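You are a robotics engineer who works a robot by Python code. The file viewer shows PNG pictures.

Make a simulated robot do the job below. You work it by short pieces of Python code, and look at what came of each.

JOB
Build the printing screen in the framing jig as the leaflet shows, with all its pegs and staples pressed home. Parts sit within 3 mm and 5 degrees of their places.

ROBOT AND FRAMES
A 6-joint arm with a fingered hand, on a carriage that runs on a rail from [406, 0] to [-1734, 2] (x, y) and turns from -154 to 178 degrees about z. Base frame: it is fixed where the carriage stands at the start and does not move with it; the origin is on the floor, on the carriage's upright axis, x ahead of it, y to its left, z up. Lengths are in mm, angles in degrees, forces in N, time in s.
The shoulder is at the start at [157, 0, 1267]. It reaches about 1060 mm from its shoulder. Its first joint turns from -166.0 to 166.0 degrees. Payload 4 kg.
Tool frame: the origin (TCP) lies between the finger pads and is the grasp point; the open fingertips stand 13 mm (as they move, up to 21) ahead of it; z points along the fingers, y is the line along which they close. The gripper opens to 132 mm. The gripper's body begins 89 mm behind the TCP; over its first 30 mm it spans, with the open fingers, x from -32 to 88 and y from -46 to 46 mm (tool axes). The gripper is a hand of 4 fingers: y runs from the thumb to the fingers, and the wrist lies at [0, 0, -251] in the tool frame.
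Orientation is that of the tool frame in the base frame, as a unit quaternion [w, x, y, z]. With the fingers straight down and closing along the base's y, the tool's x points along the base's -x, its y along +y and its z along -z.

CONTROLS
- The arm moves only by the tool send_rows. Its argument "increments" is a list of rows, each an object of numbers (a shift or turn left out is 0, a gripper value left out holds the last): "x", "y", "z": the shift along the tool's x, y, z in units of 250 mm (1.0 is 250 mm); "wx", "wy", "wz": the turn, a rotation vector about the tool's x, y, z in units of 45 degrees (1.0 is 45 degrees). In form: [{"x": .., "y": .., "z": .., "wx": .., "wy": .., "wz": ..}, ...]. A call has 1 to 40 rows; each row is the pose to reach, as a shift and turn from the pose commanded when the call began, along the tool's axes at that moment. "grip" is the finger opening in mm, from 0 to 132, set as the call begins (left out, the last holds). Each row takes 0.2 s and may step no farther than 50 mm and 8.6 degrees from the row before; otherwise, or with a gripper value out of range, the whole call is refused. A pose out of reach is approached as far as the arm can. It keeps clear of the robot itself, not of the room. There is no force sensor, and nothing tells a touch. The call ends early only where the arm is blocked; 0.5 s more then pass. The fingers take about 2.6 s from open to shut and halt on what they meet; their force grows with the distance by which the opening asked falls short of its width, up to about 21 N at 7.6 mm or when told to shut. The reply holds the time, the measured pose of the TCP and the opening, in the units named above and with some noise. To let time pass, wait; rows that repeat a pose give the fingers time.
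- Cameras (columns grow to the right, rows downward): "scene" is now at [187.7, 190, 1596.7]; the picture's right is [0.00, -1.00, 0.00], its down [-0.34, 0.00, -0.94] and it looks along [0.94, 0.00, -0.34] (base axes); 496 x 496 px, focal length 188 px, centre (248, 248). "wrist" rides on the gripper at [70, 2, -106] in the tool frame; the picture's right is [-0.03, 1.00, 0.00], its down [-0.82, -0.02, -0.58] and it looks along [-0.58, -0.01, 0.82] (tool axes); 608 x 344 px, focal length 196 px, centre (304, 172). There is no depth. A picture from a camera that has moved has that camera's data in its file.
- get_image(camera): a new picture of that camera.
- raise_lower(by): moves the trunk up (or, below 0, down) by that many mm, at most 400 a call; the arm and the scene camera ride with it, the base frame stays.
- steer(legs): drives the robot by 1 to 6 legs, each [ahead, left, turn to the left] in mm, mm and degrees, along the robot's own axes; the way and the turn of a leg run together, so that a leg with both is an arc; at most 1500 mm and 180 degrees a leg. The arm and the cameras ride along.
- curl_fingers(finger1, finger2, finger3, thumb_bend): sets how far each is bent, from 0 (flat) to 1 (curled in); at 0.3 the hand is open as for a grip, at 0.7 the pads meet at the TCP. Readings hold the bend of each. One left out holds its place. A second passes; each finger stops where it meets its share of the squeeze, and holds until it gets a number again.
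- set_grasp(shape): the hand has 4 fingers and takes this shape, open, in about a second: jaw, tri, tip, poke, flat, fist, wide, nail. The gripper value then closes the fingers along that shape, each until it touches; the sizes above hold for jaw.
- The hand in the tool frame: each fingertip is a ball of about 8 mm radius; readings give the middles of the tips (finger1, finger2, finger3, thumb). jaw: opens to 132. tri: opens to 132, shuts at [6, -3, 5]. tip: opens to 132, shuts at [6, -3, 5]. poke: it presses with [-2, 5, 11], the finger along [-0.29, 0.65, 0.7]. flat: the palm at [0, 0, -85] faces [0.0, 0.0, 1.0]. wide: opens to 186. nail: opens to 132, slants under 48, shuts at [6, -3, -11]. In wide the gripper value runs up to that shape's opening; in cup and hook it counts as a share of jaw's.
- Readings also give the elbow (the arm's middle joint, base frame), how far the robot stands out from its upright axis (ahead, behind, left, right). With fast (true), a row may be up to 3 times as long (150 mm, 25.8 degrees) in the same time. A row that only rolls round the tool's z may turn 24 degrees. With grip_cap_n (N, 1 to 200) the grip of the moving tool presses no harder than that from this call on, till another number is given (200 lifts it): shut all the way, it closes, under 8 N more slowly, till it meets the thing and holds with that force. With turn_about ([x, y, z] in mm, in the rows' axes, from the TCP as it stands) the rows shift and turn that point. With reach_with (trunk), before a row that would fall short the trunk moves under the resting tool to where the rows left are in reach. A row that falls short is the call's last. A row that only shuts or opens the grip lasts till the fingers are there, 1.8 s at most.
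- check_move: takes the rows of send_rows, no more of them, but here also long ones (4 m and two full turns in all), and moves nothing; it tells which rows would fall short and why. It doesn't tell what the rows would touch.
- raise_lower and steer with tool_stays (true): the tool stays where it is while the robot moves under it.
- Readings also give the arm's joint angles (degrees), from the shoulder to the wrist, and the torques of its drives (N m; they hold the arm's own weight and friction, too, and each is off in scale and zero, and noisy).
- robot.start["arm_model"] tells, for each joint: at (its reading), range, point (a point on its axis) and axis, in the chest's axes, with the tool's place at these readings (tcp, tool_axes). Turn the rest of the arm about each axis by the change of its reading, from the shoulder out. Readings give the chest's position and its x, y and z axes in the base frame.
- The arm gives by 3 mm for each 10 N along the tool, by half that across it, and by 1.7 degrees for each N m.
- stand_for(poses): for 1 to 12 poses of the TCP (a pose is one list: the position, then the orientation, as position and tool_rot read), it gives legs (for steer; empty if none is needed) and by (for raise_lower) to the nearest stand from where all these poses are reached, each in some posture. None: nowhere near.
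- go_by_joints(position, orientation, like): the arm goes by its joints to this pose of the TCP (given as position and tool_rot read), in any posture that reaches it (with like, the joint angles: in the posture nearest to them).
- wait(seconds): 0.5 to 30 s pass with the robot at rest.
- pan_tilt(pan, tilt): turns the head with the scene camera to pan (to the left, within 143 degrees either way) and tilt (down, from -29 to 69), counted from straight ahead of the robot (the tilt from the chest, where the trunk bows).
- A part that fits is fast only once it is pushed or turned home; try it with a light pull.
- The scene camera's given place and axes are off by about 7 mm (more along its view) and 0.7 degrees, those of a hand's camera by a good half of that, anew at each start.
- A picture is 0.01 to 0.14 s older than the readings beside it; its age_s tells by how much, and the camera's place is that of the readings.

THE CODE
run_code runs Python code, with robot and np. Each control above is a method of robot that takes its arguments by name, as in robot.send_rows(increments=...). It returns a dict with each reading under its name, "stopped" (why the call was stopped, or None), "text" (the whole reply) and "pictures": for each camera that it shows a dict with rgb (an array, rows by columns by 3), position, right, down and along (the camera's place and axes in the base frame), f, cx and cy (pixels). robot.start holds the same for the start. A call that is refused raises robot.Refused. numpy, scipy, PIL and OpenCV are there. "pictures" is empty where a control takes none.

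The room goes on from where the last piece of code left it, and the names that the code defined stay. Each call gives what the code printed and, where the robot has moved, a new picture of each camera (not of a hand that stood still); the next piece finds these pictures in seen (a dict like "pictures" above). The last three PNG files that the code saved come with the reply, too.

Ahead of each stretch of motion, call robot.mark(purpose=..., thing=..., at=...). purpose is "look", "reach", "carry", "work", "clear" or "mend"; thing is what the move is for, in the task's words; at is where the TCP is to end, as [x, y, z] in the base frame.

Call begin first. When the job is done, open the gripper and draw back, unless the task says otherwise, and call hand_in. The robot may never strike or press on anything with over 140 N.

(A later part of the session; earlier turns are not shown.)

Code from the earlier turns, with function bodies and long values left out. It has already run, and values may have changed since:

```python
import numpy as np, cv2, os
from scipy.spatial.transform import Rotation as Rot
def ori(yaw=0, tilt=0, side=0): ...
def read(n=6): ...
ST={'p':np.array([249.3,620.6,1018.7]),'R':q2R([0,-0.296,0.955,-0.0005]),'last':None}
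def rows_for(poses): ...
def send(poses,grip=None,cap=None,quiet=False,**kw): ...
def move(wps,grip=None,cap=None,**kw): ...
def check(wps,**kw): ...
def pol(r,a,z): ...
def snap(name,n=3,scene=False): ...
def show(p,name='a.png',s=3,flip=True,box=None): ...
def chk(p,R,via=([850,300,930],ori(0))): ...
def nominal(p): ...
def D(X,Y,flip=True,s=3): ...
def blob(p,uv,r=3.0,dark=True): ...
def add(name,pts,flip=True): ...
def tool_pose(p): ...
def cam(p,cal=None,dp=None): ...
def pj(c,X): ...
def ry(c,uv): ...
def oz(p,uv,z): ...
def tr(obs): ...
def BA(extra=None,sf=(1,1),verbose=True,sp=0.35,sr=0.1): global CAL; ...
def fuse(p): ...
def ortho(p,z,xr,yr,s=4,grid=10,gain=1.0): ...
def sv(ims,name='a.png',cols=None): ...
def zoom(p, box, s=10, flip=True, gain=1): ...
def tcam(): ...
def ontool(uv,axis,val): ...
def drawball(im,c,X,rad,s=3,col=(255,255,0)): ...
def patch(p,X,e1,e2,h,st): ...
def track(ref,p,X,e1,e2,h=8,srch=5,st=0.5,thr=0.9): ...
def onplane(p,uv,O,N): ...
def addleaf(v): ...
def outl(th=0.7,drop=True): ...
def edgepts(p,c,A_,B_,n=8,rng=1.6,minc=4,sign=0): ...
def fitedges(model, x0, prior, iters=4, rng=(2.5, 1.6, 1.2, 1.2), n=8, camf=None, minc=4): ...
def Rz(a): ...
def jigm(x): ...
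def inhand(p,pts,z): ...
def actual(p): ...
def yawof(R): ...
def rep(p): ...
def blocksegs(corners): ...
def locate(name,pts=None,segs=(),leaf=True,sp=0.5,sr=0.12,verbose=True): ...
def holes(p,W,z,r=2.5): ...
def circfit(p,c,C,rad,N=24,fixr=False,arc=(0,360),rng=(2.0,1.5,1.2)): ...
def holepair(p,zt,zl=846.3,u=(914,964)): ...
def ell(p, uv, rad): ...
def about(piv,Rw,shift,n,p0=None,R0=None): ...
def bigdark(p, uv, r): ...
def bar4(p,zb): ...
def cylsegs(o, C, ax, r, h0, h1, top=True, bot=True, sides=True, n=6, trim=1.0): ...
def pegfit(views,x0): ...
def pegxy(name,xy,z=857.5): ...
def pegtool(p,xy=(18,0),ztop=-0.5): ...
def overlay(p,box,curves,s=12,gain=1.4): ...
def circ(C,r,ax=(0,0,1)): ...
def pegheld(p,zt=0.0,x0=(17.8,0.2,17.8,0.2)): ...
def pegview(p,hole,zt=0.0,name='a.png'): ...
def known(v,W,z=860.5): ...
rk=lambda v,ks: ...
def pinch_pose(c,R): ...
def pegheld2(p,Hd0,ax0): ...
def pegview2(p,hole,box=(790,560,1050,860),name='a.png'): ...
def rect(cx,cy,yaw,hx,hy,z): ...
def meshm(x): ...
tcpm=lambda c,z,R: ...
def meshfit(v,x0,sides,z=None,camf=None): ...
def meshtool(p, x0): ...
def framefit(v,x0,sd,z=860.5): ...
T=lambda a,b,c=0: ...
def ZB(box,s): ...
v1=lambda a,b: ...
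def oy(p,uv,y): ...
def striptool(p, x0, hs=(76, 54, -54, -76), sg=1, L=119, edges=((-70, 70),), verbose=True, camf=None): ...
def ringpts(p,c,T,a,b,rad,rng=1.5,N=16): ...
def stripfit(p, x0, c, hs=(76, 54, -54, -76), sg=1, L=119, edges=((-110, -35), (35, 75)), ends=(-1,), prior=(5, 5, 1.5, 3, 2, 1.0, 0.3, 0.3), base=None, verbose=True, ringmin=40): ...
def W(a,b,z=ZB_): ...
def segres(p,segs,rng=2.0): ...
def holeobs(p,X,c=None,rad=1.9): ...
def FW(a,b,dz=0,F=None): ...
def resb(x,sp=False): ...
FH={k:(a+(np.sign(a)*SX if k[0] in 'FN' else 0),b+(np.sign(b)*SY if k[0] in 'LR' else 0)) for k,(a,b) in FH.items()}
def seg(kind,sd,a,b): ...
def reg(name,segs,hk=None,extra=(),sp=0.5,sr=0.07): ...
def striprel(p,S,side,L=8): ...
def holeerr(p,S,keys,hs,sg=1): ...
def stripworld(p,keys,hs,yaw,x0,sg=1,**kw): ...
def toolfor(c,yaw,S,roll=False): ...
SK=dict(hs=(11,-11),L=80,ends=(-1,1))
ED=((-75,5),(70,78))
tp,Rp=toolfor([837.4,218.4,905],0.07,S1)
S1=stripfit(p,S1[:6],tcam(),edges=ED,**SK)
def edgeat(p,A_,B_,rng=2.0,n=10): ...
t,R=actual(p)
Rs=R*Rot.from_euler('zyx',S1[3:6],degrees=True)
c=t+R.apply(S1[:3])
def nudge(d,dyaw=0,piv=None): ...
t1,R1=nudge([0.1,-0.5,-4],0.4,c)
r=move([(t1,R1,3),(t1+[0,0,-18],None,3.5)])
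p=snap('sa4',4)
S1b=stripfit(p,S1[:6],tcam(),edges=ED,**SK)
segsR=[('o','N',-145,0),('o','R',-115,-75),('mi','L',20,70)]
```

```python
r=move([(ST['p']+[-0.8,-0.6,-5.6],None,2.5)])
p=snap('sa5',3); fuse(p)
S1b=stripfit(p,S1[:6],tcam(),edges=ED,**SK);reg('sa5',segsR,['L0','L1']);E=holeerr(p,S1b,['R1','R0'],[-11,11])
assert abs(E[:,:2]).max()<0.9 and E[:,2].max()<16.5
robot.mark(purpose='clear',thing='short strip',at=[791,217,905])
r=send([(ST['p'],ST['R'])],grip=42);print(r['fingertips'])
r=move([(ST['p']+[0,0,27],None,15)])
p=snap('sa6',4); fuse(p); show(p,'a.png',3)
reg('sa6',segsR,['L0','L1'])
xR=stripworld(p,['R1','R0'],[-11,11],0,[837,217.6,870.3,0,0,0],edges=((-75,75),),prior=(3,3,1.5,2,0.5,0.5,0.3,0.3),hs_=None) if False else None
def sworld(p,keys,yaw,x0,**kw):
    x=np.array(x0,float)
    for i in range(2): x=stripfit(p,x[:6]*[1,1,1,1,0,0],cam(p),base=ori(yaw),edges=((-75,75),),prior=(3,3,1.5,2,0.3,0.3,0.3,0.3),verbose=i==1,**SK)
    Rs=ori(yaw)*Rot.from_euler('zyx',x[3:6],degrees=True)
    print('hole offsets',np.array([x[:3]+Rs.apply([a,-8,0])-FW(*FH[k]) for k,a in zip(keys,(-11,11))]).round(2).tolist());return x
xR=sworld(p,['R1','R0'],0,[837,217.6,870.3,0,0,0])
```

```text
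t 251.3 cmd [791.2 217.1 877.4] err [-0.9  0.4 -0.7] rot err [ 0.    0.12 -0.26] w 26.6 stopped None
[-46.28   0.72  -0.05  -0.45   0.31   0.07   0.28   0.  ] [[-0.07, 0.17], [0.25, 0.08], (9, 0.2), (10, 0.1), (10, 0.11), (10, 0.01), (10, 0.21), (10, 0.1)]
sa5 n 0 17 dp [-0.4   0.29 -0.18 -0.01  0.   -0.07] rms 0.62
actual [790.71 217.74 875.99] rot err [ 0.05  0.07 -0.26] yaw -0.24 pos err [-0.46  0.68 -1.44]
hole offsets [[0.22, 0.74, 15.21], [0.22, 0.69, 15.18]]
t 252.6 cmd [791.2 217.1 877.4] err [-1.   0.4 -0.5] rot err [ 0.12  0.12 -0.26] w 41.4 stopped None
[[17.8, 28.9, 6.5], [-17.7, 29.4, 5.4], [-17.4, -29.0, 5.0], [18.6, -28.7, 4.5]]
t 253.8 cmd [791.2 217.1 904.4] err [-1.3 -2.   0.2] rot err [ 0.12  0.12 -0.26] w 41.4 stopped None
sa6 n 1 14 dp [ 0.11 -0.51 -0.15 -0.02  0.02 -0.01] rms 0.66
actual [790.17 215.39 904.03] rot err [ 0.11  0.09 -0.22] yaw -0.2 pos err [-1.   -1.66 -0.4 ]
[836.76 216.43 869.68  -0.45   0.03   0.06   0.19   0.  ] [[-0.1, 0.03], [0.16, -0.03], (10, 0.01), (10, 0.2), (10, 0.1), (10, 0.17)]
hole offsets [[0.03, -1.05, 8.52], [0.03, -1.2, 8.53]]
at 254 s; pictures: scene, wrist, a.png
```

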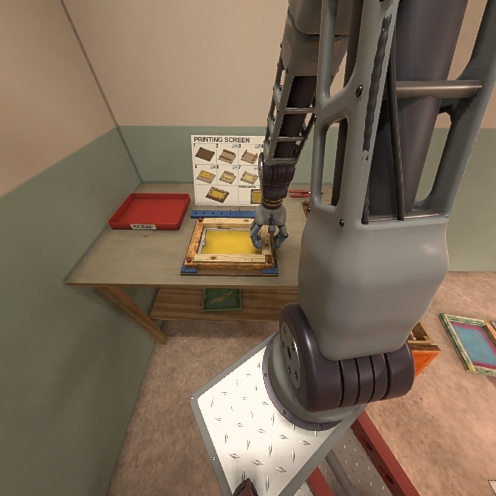

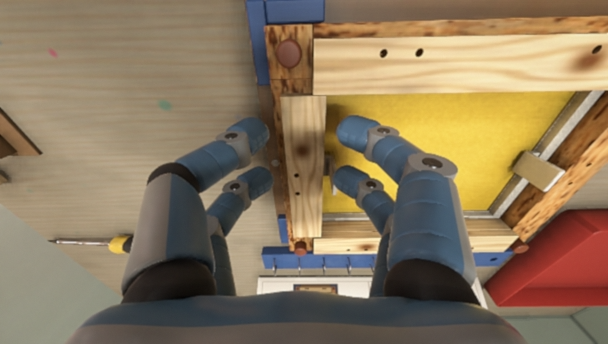

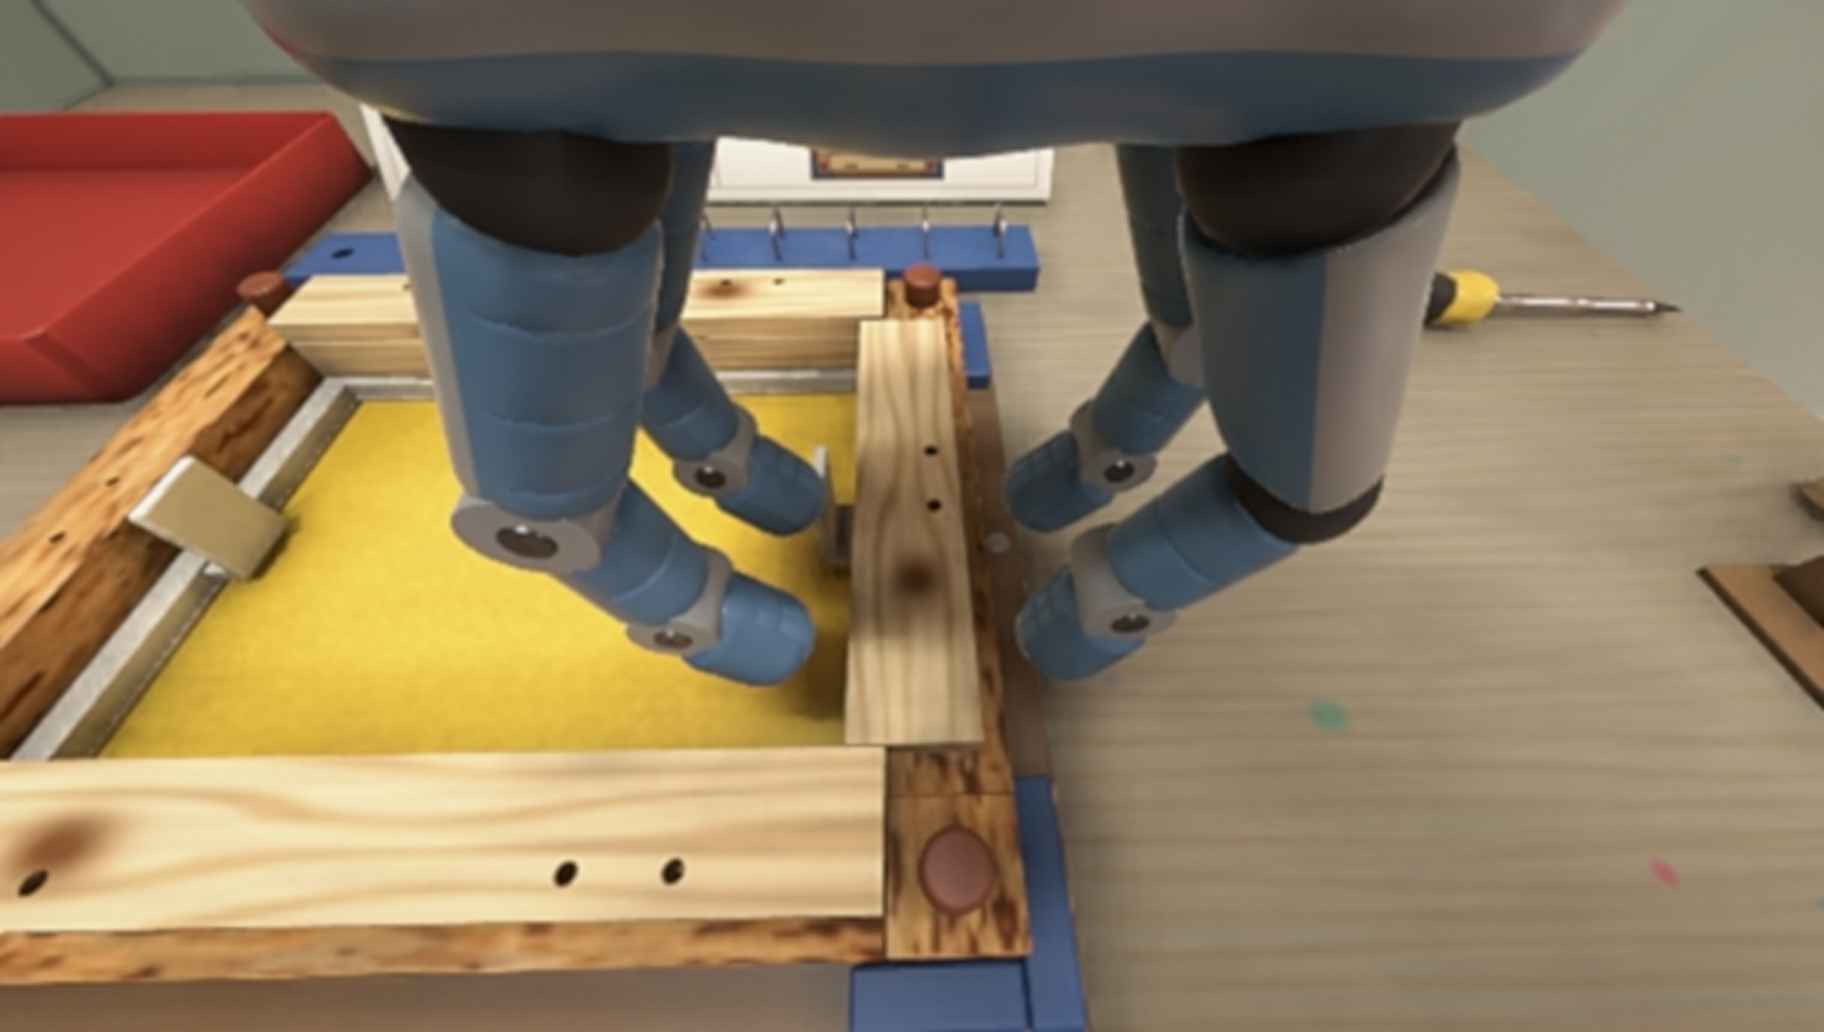

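```python
print('bar outer',edgeat(p,(720,194.4,861.2),(800,194.4,861.2)),edgeat(p,(860,194.5,861.2),(950,194.5,861.2)))
print('strip outer',edgeat(p,(760,200.3,870.2),(910,200.8,870.2)))
print('near strip end',edgeat(p,(726,224.4,870.3),(754,224.4,870.3)),holes(p,[(732.3,267.5),(732.3,289.5)],870.3))
print(circfit(p,cam(p),(731,209.6,873.2),7))
robot.mark(purpose='reach',thing='short strip',at=[736,-160.4,851])
wp=[((785,190,920),ori(0),25),((742,-140,905),ori(0)),((737.4,-159.8,878),ori(0),25)]
r=move(wp)
p=snap('sb0',3); fuse(p); rep(p); show(p,'a.png',3)
xs=[781.5,-160.5,850.5,0,0,0]
for i in range(2): xs=stripfit(p,np.array(xs[:6])*[1,1,1,1,0,0],cam(p),base=ori(0),edges=((-75,75),),prior=(5,5,1.5,3,0.1,0.1,0.3,0.3),**SK)
```

```text
bar outer [194.7 193.9 194.7 194.1] [193.1 195.3 195.7 193.1 193.8 193.5 193.8 193.4 193.4 194.2]
strip outer [199.8 199.7 199.9 200.  200.3 200.4 200.4 200.6 200.7 200.7]
near strip end [] [[731.97041045 266.33051692 870.3       ]
 [732.03014368 288.36274432 870.3       ]]
(array([730.77, 208.55,   7.35]), 19, 0.24)
t 256.8 cmd [ 737.4 -159.8  878. ] err [-0.8 -0.9 -0.3] rot err [ 0.11 -0.11 -0.11] w 41.4 stopped None
actual [ 736.86 -160.05  877.86] rot err [ 0.2  -0.07 -0.12] yaw -0.12 pos err [-0.54 -0.25 -0.14]
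[ 779.46 -161.03  853.49   -1.22    0.05    0.01   -0.05    0.  ] [[-0.29, -0.7], [0.05, -0.39], (10, 0.02), (10, 0.09), (10, 0.11), (10, 0.15)]
[ 779.4  -161.02  853.6    -1.21    0.07    0.01   -0.06    0.  ] [[-0.28, -0.68], [0.06, -0.36], (10, 0.01), (10, 0.07), (10, 0.11), (10, 0.18)]
at 257 s; pictures: scene, wrist, a.png
```

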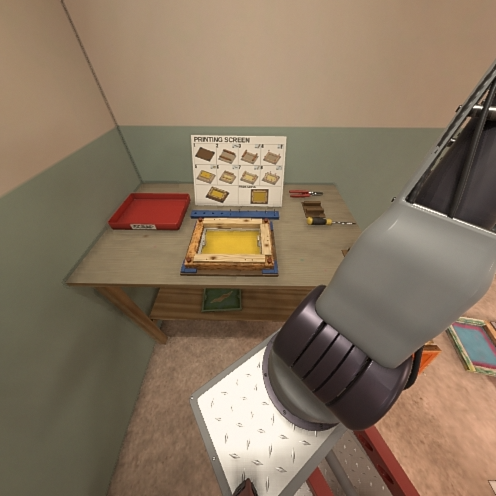

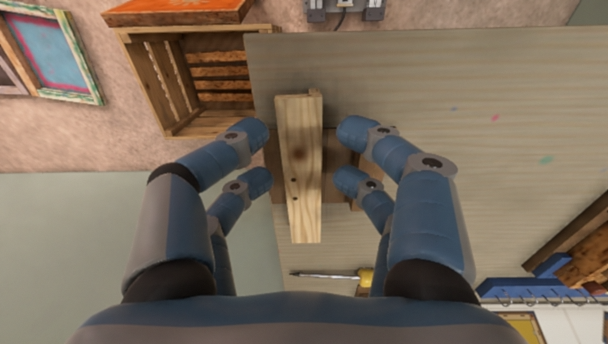

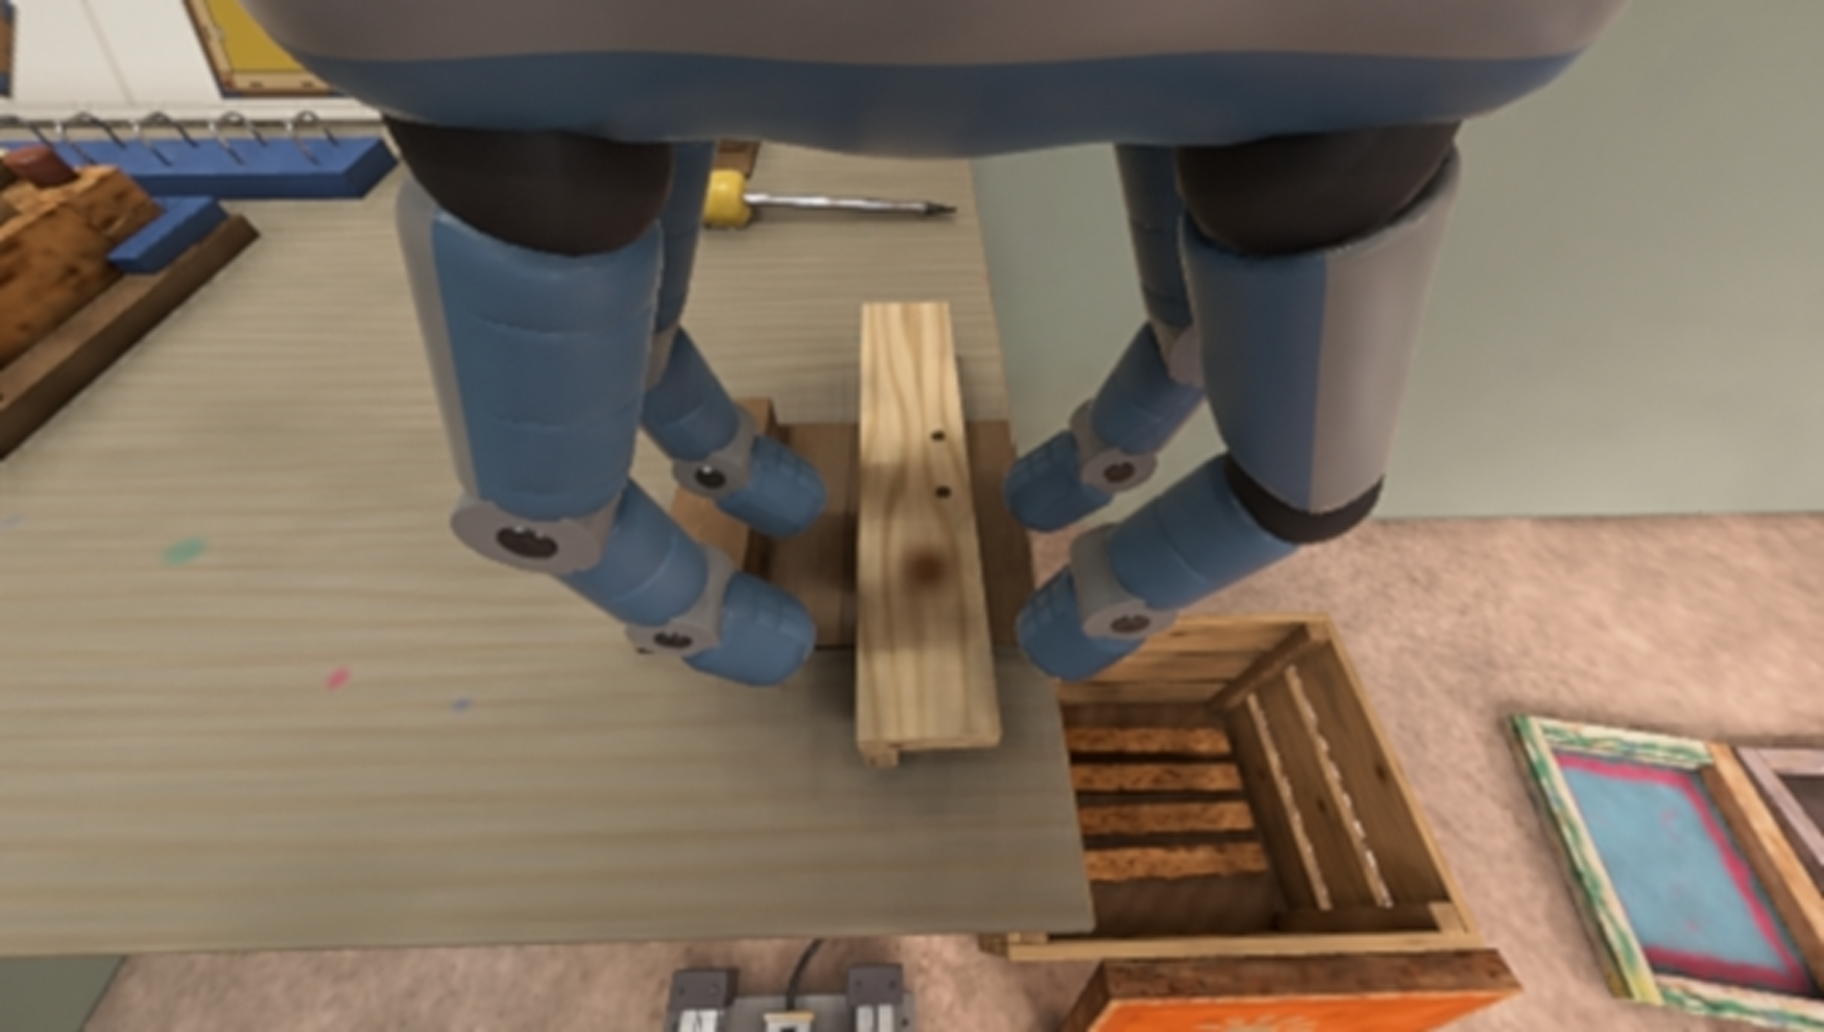

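```python
SK1=dict(hs=(11,-11),L=80,ends=(-1,))
xs=[780.5,-161,851,-1.2,0,0]
for i in range(2): xs=stripfit(p,np.array(xs[:6])*[1,1,1,1,0,0],cam(p),base=ori(0),edges=((-75,75),),prior=(5,5,1.0,3,0.1,0.1,0.1,0.3),**SK1)
sv([np.rot90(ortho(p,851,(690,875),(-195,-130),8,10),-1).copy()],'a.png')
```

```text
[ 781.54 -161.08  851.78   -1.22    0.01   -0.01    0.1     0.  ] [[-0.15, -0.01], [0.16, -0.01], (10, 0.08), (10, 0.08), (10, 0.1)]
[ 781.4  -161.07  851.93   -1.2     0.02   -0.      0.07    0.  ] [[-0.15, -0.03], [0.15, -0.01], (10, 0.1), (10, 0.1), (10, 0.1)]
at 257 s; pictures: a.png
```

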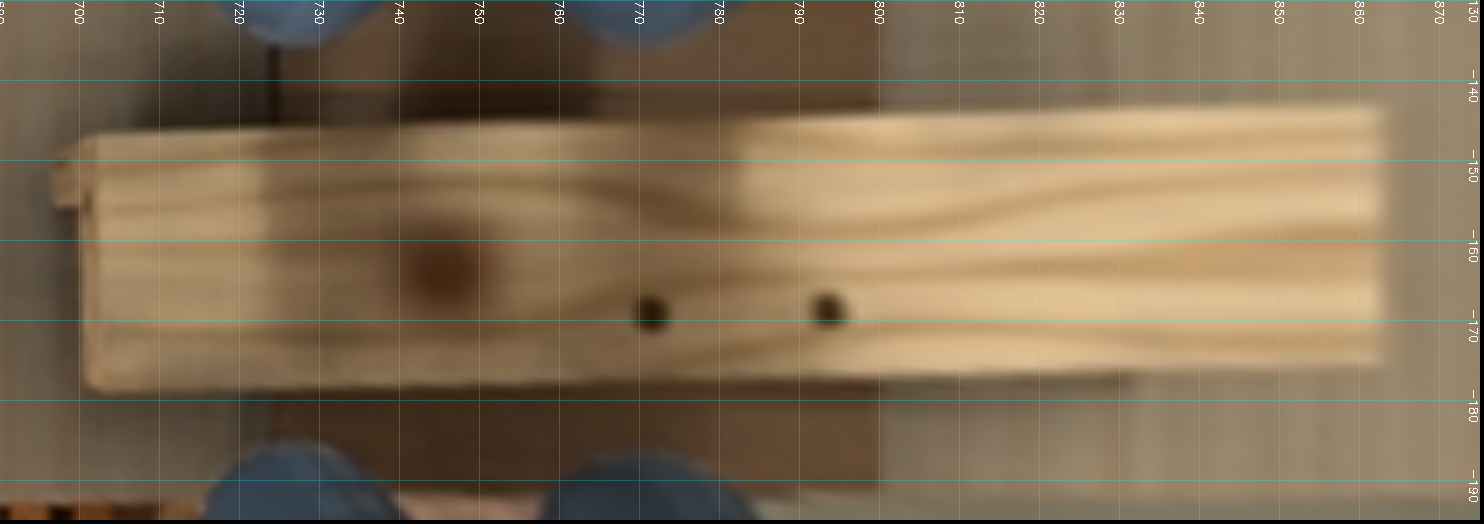

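```python
r=move([((737.0,-162.0,866),ori(1.3),12),((737.0,-162.0,851.7),None,10)])
p=snap('sb1',2); fuse(p); rep(p);x=stripfit(p,[-46,0.3,0.4,0,0,0],tcam(),edges=((-75,75),),**SK)
assert -1.5<x[2]<1.6 and abs(x[1])<3
r=send([(ST['p'],ST['R'])],grip=0,cap=20);print(r['fingertips'])
p=snap('sb2',2); fuse(p)
S2=stripfit(p,[x[0],0.3,x[2]-0.7,0,0,0],tcam(),edges=ED,**SK);S2=stripfit(p,S2[:6],tcam(),edges=ED,**SK);show(p,'a.png',3)
```

```text
t 258.2 cmd [ 737.  -162.   851.7] err [-1.2 -0.4 -0.2] rot err [0.11 0.   0.08] w 41.4 stopped None
actual [ 735.87 -162.32  851.59] rot err [0.16 0.05 0.07] yaw 1.37 pos err [-1.13 -0.32 -0.11]
[-46.71  -0.23   0.97   0.08  -0.17  -0.71   0.27   0.  ] [[-0.02, 0.06], [0.1, 0.04], (10, 0.03), (10, 0.15), (10, 0.02), (10, 0.1)]
t 259.3 cmd [ 737.  -162.   851.7] err [-1.2 -0.3 -0.2] rot err [0.11 0.   0.08] w 28.1 stopped None
[[17.3, 22.0, 5.0], [-18.4, 22.2, 5.0], [-17.2, -20.1, 5.6], [18.4, -19.9, 5.1]]
[-46.9   -0.16   0.51   0.33   0.22  -0.62   0.26   0.  ] [[-0.02, 0.17], [0.16, -0.02], (10, 0.05), (10, 0.11), (10, 0.1), (10, 0.0), (10, 0.01), (10, 0.05)]
[-46.88  -0.18   0.48   0.33   0.23  -0.85   0.25   0.  ] [[-0.03, 0.15], [0.14, -0.04], (10, 0.1), (10, 0.1), (10, 0.09), (10, 0.01), (10, 0.05), (10, 0.1)]
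at 259 s; pictures: scene, wrist, a.png
```

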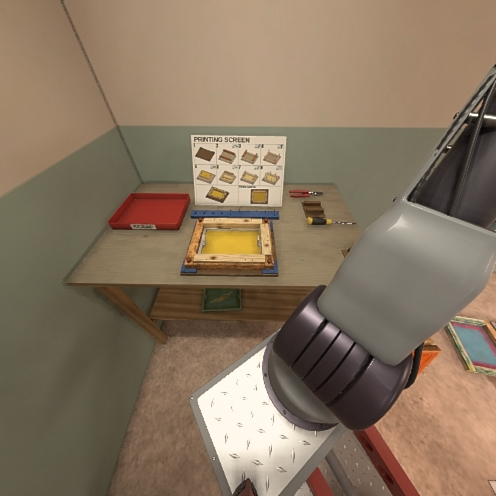

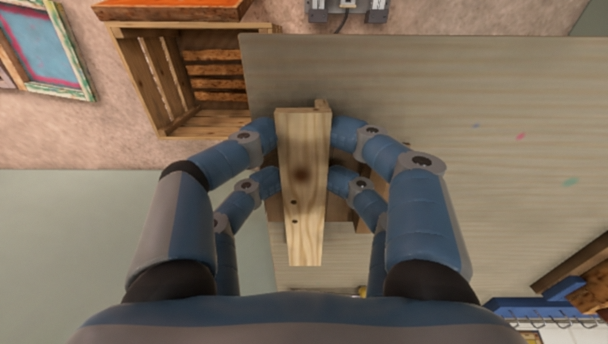

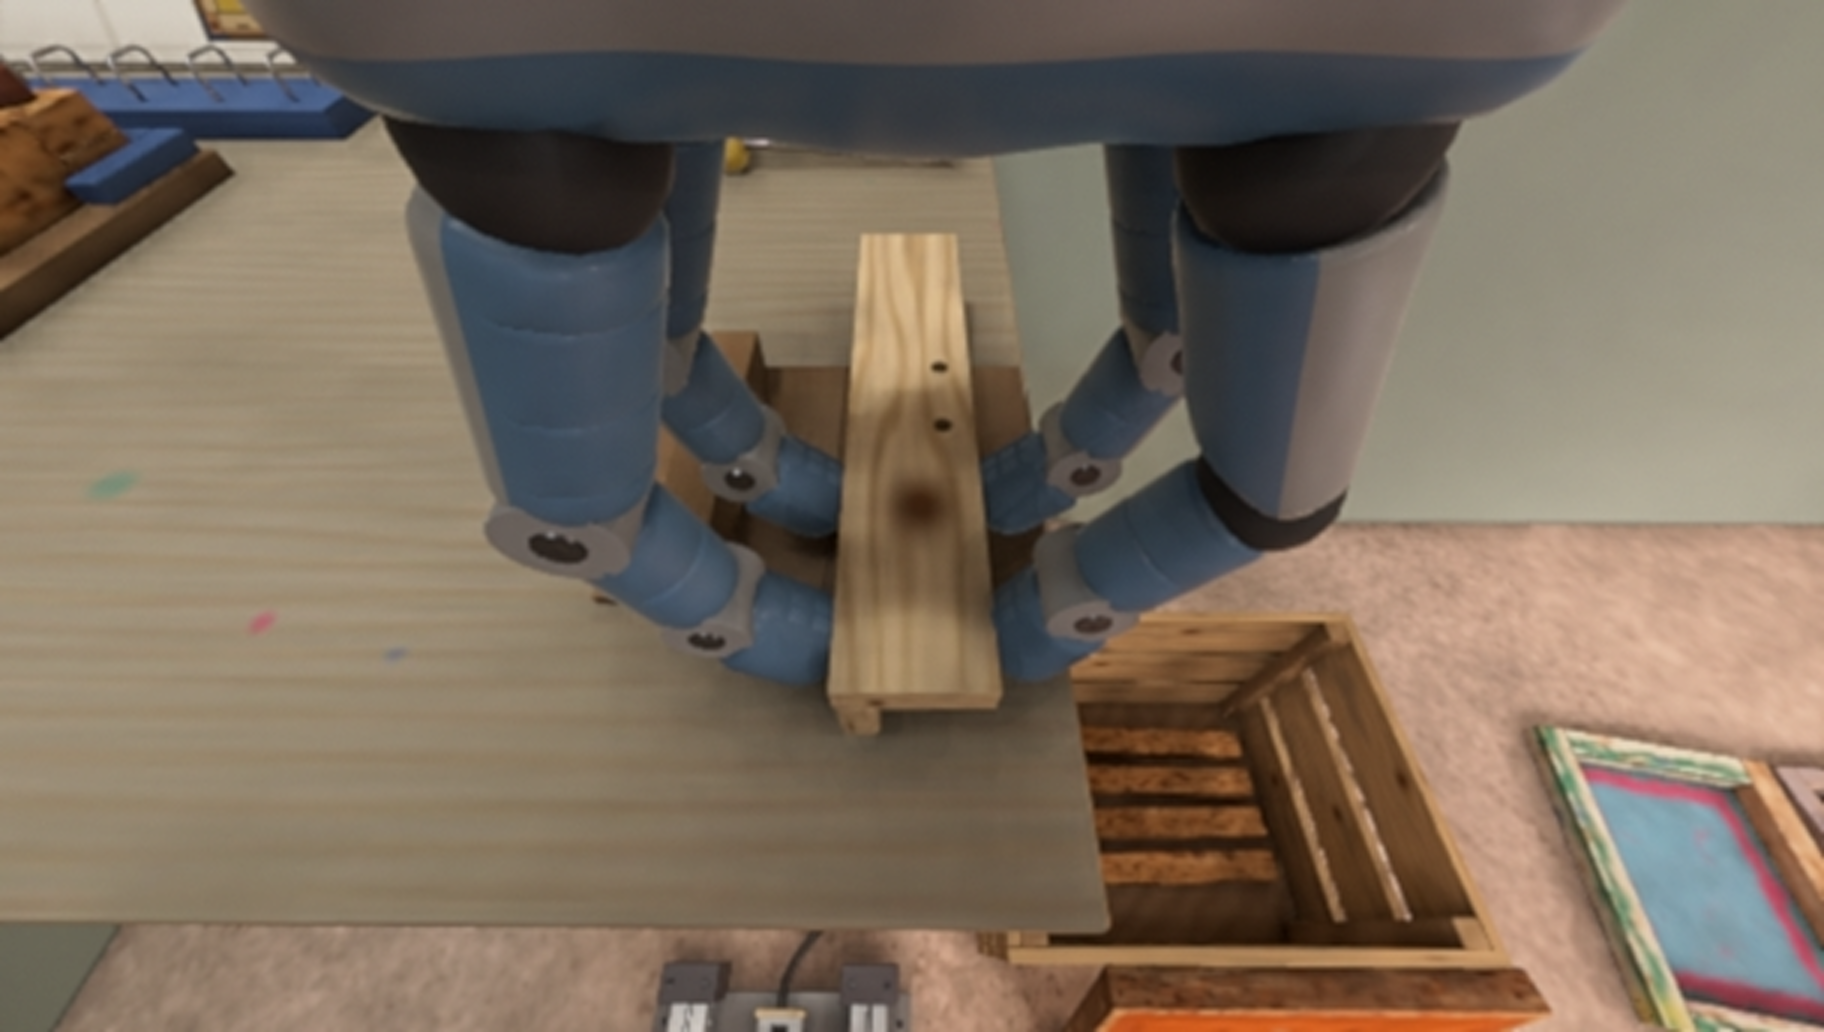

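```python
robot.mark(purpose='carry',thing='short strip',at=[884,470.5,876])
tp,Rp=toolfor([837.3,469.9,905],-180+0.07,S2);print(tp,yawof(Rp))
r=move([((737.0,-162,892),None,10),((742,-145,915),ori(-5),20)])
wp=[((812,160,935),ori(-92)),((tp[0],tp[1]-8,925),Rp,35),(tp+[0.3,0.0,0.5],None,10)]
check(wp);r=move(wp);print(r['fingertips'])
p=snap('sb3',4); fuse(p); rep(p); show(p,'a.png',3)
S2=stripfit(p,S2[:6],tcam(),edges=ED,**SK);S2=stripfit(p,S2[:6],tcam(),edges=ED,**SK);holeerr(p,S2,['L0','L1'],[-11,11])
```

```text
[884.18539569 470.04947215 905.29003038] -179.60243816530564
t 261.4 cmd [ 742. -145.  915.] err [-1.7 -0.4 -0.5] rot err [-0.23  0.01 -0.16] w 27.8 stopped None
every row is in reach
fingertips at the last pose, as now bent (base frame): [[902.0, 449.0, 900.0], [866.0, 448.0, 900.0], [866.0, 490.0, 900.0], [903.0, 490.0, 900.0]]
t 267.2 cmd [884.5 470.  905.8] err [ 0.8 -0.2 -1.3] rot err [-0.11 -0.11  0.06] w 27.6 stopped None
[[17.5, 20.8, 5.3], [-17.9, 21.4, 5.7], [-17.9, -20.8, 3.8], [18.4, -19.9, 5.1]]
actual [885.03 469.48 904.52] rot err [-0.16 -0.11  0.03] yaw -179.58 pos err [ 0.54 -0.57 -1.27]
[-47.05  -0.25   0.26   0.42  -0.37  -0.     0.33   0.  ] [[-0.03, 0.09], [0.02, -0.15], (9, 0.1), (9, 0.11), (10, 0.1), (10, 0.15), (10, 0.11), (8, 0.3)]
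[-47.1   -0.25   0.32   0.43  -0.39   0.2    0.34   0.  ] [[-0.02, 0.1], [0.03, -0.14], (9, 0.11), (9, 0.2), (10, 0.1), (10, 0.14), (10, 0.1), (8, 0.29)]
hole offsets [[1.48, -1.27, 43.24], [1.48, -1.3, 43.05]]
at 267 s; pictures: scene, wrist, a.png
```

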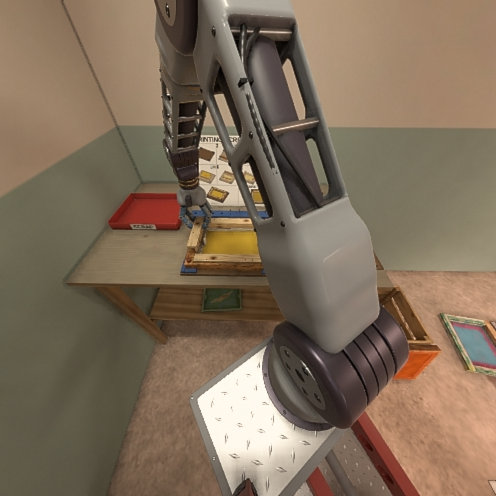

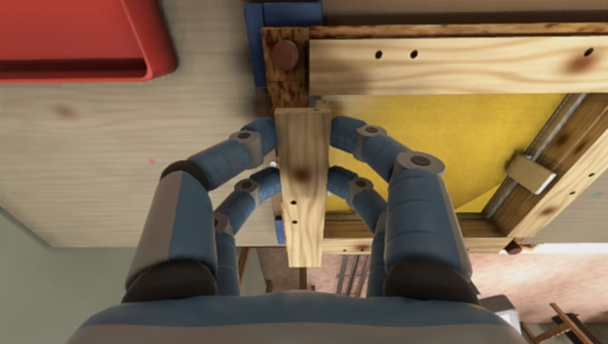

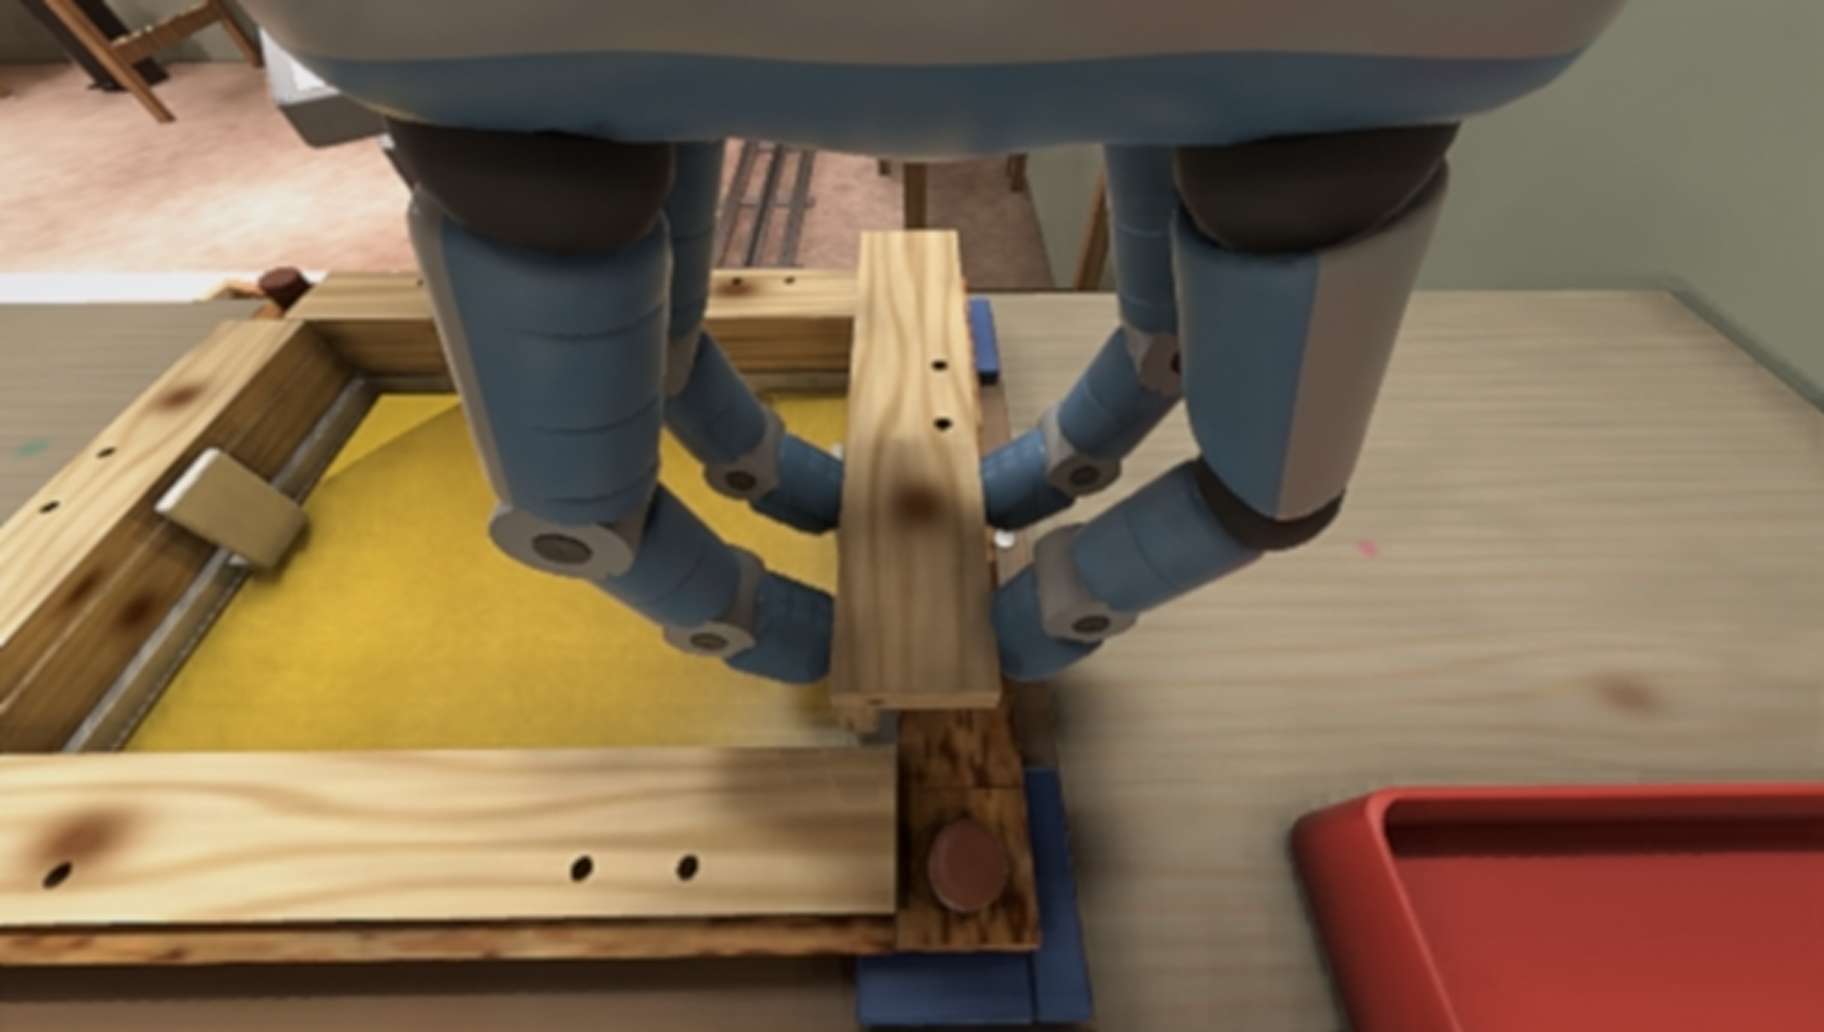

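```python
p['dp']=np.zeros(6)
def meas_left(p):
    print('far strip inner',edgeat(p,(918.6,300,870.3),(918.6,440,870.3)))
    print('far strip outer',edgeat(p,(950.6,300,870.3),(950.6,440,870.3)))
    print('bar outer F',edgeat(p,(957.2,300,861.2),(957.2,490,861.2)))
    print('bar outer L',edgeat(p,(915,493.9,861.2),(955,493.9,861.2)))
    print('far strip end',edgeat(p,(920,463.7,870.3),(948,463.7,870.3)))
    print('near strip inner',edgeat(p,(756.4,405,870.3),(756.4,445,870.3)))
    print(holes(p,[(942.5,420.6),(942.5,398.6),(942.5,290.6),(825.7,209.5),(847.7,209.5),(732.4,419.6)],870.3).round(1).tolist(),FW(*FH['F3']))
    print(circfit(p,cam(p),(941.8,478.8,873.2),7))
meas_left(p)
def legc(p,S):
    t,R=actual(p);Rs=R*Rot.from_euler('zyx',S[3:6],degrees=True);c=t+R.apply(S[:3])
    for a in(80,-80):print('leg bottom corner',(c+Rs.apply([a,8,28])).round(1),(c+Rs.apply([a,16,28])).round(1))
    return c
c=legc(p,S2)
```

```text
far strip inner [919.1 919.1 919.1 919.  919.  919.1 919.1 918.8 918.9 919.1]
far strip outer [951.5 951.5 951.4 951.4 951.4 951.4]
bar outer F [958.1 958.  958.1 957.9 958.  958.1 957.9]
bar outer L [493.7 495.2 495.2]
far strip end []
near strip inner [756.4 756.4 756.4 756.4 756.6 757.  757.4 757.  756.8 756.8]
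[[943.2, 421.8, 870.3], [943.2, 399.8, 870.3], [943.1, 291.3, 870.3], [825.4, 209.2, 870.3], [847.4, 209.3, 870.3], [732.0, 419.5, 870.3]] [941.95121519 420.24433708 861.16091649]
(array([943.39, 479.94,   8.1 ]), 21, 0.23)
leg bottom corner [917.7 461.4 875.6] [917.7 453.4 875.6]
leg bottom corner [757.7 461.4 877. ] [757.7 453.4 877. ]
at 267 s; pictures: none, as the robot has not moved
```

```python
t1,R1=nudge([0.3,1.5,-4],0.0,c)
r=move([(t1,R1,3),(t1+[0,0,-18],None,3.5)]);print(r['fingertips'])
p=snap('sb4',4); fuse(p); rep(p); show(p,'a.png',3)
S2b=stripfit(p,S2[:6],tcam(),edges=ED,**SK)
holeerr(p,S2b,['L0','L1'],[-11,11]);meas_left(p);legc(p,S2b)
```

```text
t 269.4 cmd [884.8 471.5 883.8] err [-1.  -0.4 -1.1] rot err [-0.11 -0.11  0.06] w 27.6 stopped None
[[17.5, 20.8, 5.3], [-17.9, 21.4, 5.7], [-17.9, -20.8, 3.8], [18.4, -19.9, 5.1]]
actual [885.14 470.73 883.08] rot err [-0.16 -0.14  0.05] yaw -179.55 pos err [ 0.35 -0.82 -0.71]
[-47.11  -0.18   0.23   0.35  -0.28  -0.23   0.28   0.  ] [[0.05, 0.17], [0.18, -0.07], (10, 0.1), (10, 0.2), (10, 0.1), (10, 0.1), (9, 0.09), (10, 0.08)]
hole offsets [[1.56, -0.13, 21.78], [1.56, -0.12, 21.64]]
far strip inner [919.3 919.  919.  919.1 919.1 919.1 919.  919.1 919.1 919.2]
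far strip outer []
bar outer F [958.  958.  957.7]
bar outer L [493.4 495.  495.  495.  495.  495.  495. ]
far strip end [464.4]
near strip inner [756.8 756.6 756.2 756.2 756.6 757.  757.4 757.6 757.6 757.4]
Traceback (most recent call last):
  File "code143", line 5, in <module>
    holeerr(p,S2b,['L0','L1'],[-11,11]);meas_left(p);legc(p,S2b)
                                        ~~~~~~~~~^^^
  File "code142", line 9, in meas_left
    print(holes(p,[(942.5,420.6),(942.5,398.6),(942.5,290.6),(825.7,209.5),(847.7,209.5),(732.4,419.6)],870.3).round(1).tolist(),FW(*FH['F3']))
          ~~~~~^^^^^^^^^^^^^^^^^^^^^^^^^^^^^^^^^^^^^^^^^^^^^^^^^^^^^^^^^^^^^^^^^^^^^^^^^^^^^^^^^^^^^^^^^^^^^^^
  File "code30", line 6, in holes
    out.append(oz(p,blob(p,uv,max(2.2,r*196/L+0.8)),z))
                    ~~~~^^^^^^^^^^^^^^^^^^^^^^^^^^^
  File "code14", line 19, in blob
    k=(ring-w) if dark else (w-ring);k=k*(d<=r);k=np.clip(k-0.35*k.max(),0,0.45*k.max())
                                                                 ~~~~~^^
ValueError: zero-size array to reduction operation maximum which has no identity
at 269 s; pictures: scene, wrist, a.png
```

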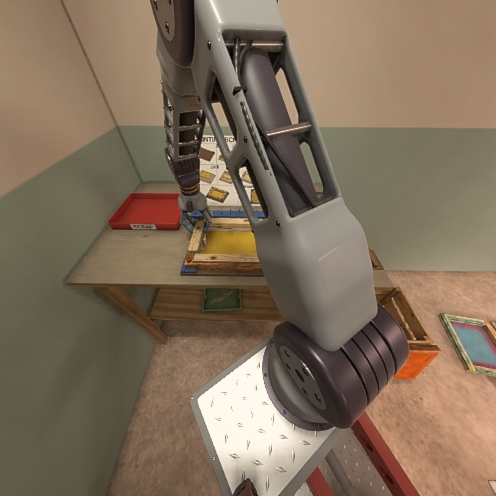

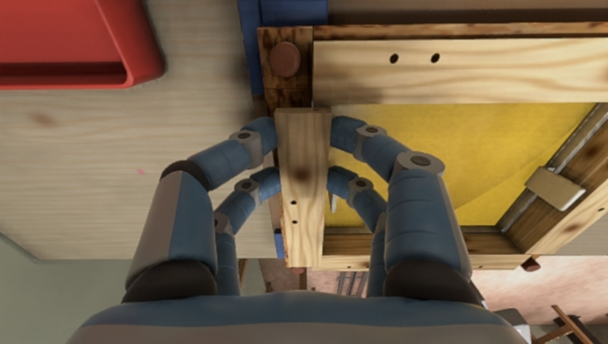

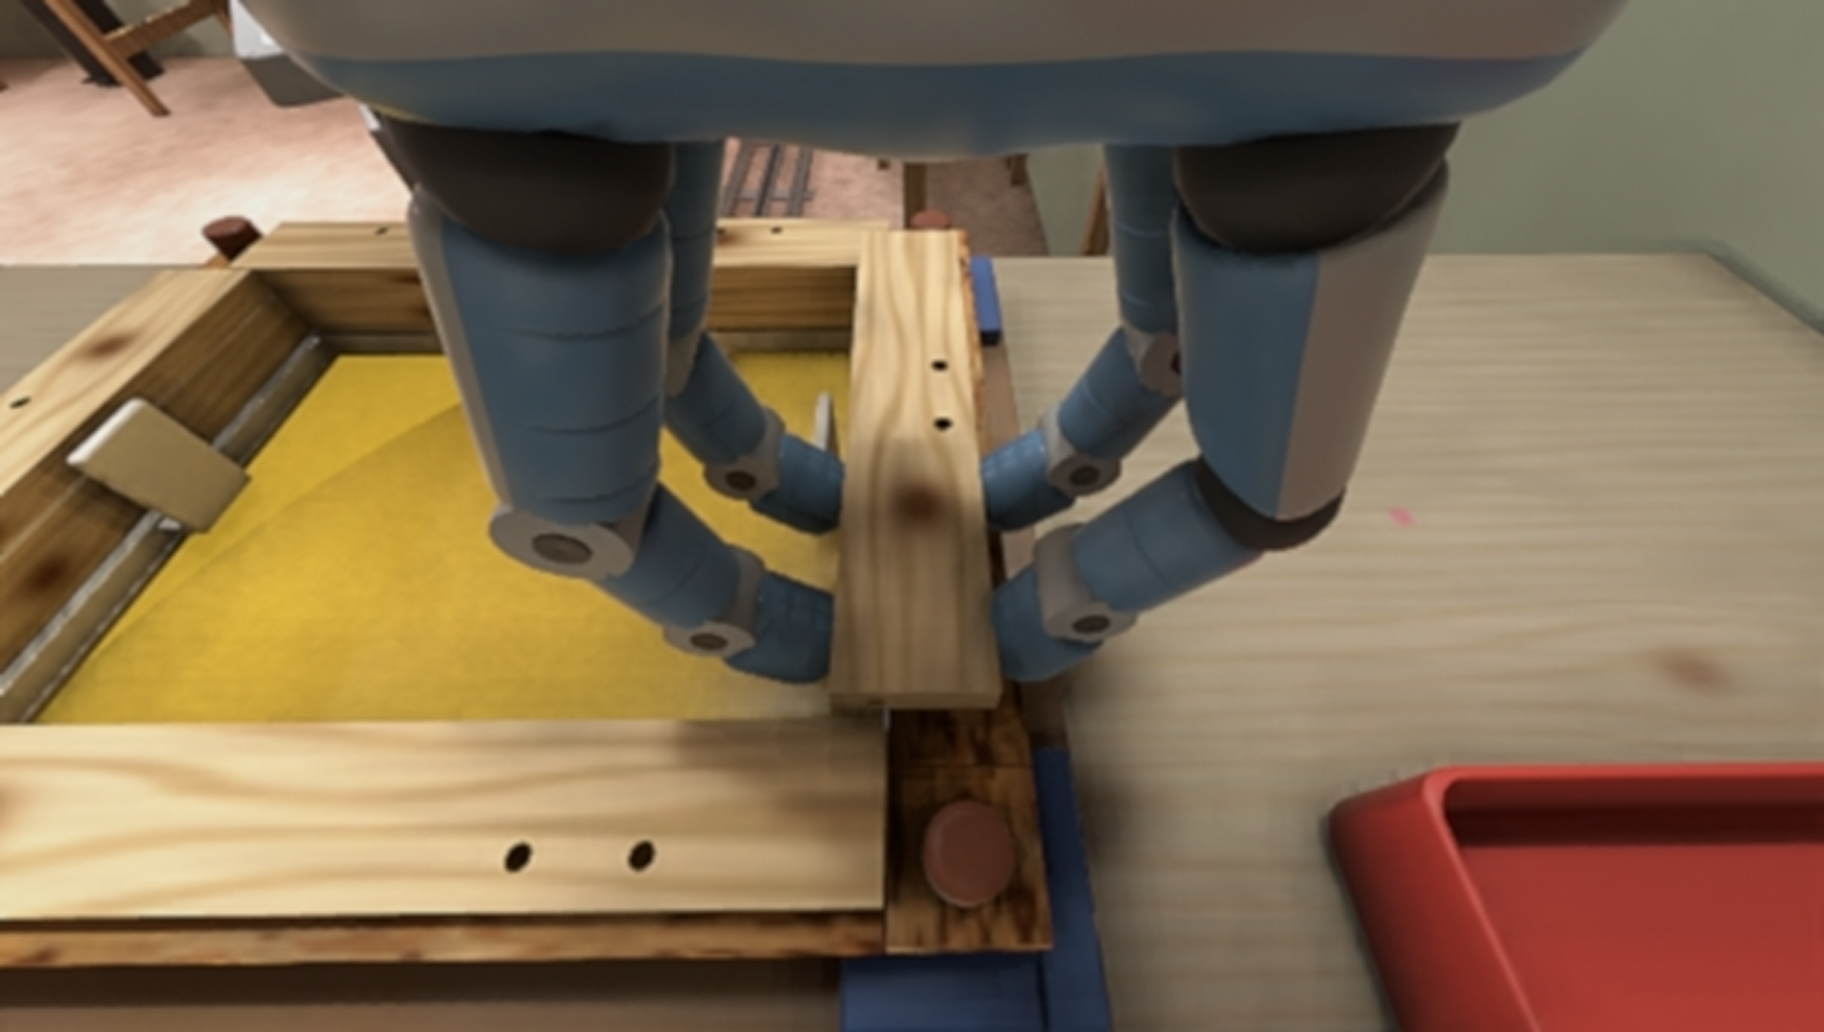

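```python
r=move([(ST['p']+[-0.5,1.2,-6.4],None,2.5)])
p=snap('sb5',4); fuse(p);rep(p)
S2b=stripfit(p,S2[:6],tcam(),edges=ED,**SK);E=holeerr(p,S2b,['L0','L1'],[-11,11])
print('bar outer F',edgeat(p,(957.8,380,861.2),(957.8,490,861.2)))
print('bar outer L',edgeat(p,(920,495,861.2),(955,495,861.2)))
print(holes(p,[(943,421.6),(943,399.6)],870.3).round(1).tolist());print(circfit(p,cam(p),(943,480,873.2),8))
```

```text
t 270.7 cmd [884.3 472.7 877.4] err [ 0.4 -0.6 -1.1] rot err [-0.11 -0.11  0.06] w 27.6 stopped None
actual [884.86 472.73 877.1 ] rot err [-0.15 -0.13  0.07] yaw -179.54 pos err [ 0.57 -0.02 -0.29]
[-47.32  -0.17   0.46   0.34  -0.49   0.24   0.34   0.  ] [[0.08, 0.2], [0.21, -0.01], (10, 0.1), (10, 0.1), (10, 0.1), (10, 0.0), (10, 0.2), (10, 0.09)]
hole offsets [[1.07, 1.85, 15.7], [1.07, 1.87, 15.47]]
bar outer F [958.2 957.9 957.9 958.  958.  957.7 958.  957.4 957.5]
bar outer L [495.9 495.8 496.  496.1 494.8 495.8 495.9 495.9 495.9]
[[943.1, 422.5, 870.3], [943.1, 400.4, 870.3]]
(array([943.18, 480.66,   8.07]), 24, 0.2)
at 271 s; pictures: scene, wrist
```

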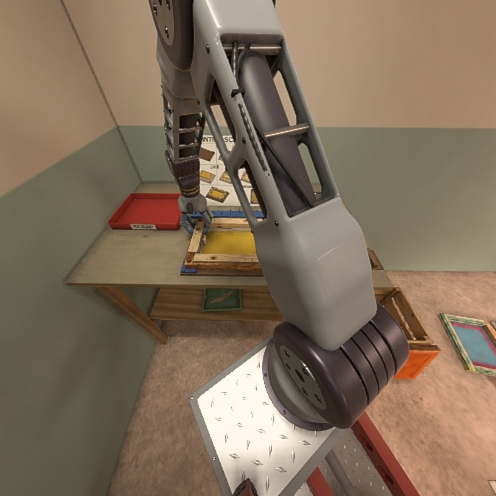

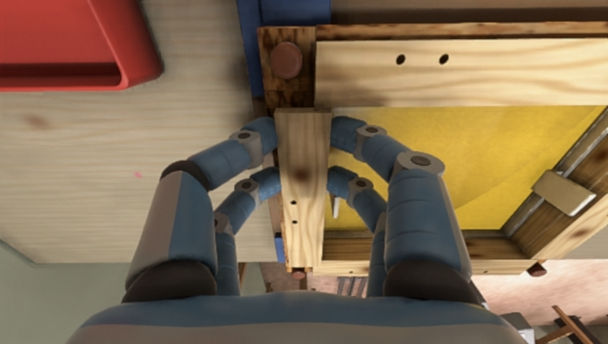

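```python
robot.mark(purpose='clear',thing='short strip',at=[884,472,907])
r=send([(ST['p'],ST['R'])],grip=42);print(r['fingertips'])
r=move([(ST['p']+[0,0,30],None,15)])
p=snap('sb6',5); fuse(p);rep(p); show(p,'a.png',3)
xL=sworld(p,['L0','L1'],-180,[837.3,471.8,870.3,0,0,0])
print('bar outer F',edgeat(p,(957.8,380,861.2),(957.8,490,861.2)))
print('bar outer L',edgeat(p,(920,495,861.2),(955,495,861.2)))
print(holes(p,[(943,421.6),(943,399.6)],870.3).round(1).tolist());print(circfit(p,cam(p),(943,480,873.2),8))
```

```text
t 271.9 cmd [884.3 472.7 877.4] err [ 0.4 -0.6 -1. ] rot err [-0.11 -0.11  0.06] w 43.7 stopped None
[[17.6, 28.4, 5.0], [-18.2, 28.9, 5.3], [-17.9, -29.2, 4.6], [19.4, -28.9, 5.3]]
t 273.0 cmd [884.3 472.7 907.4] err [ 0.9 -0.4 -0.1] rot err [-0.11 -0.11  0.06] w 43.7 stopped None
actual [885.3  472.53 907.21] rot err [-0.14 -0.12  0.04] yaw -179.56 pos err [ 1.01 -0.22 -0.18]
[839.6  472.2  869.53  -0.28  -0.07  -0.02   0.14   0.  ] [[-0.06, 0.09], [0.19, -0.03], (10, 0.11), (9, 0.22), (10, 0.0), (10, 0.05)]
hole offsets [[3.11, 1.5, 8.38], [3.11, 1.58, 8.36]]
bar outer F [958.8 958.8 958.6 958.3 958.3]
bar outer L [495.6 495.3 495.4 495.3 494.2 495.1 495.5 495.3 495.4 495.6]
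[[944.4, 422.1, 870.3], [944.4, 400.0, 870.3]]
(array([944.27, 480.16,   8.06]), 22, 0.12)
at 273 s; pictures: scene, wrist, a.png
```

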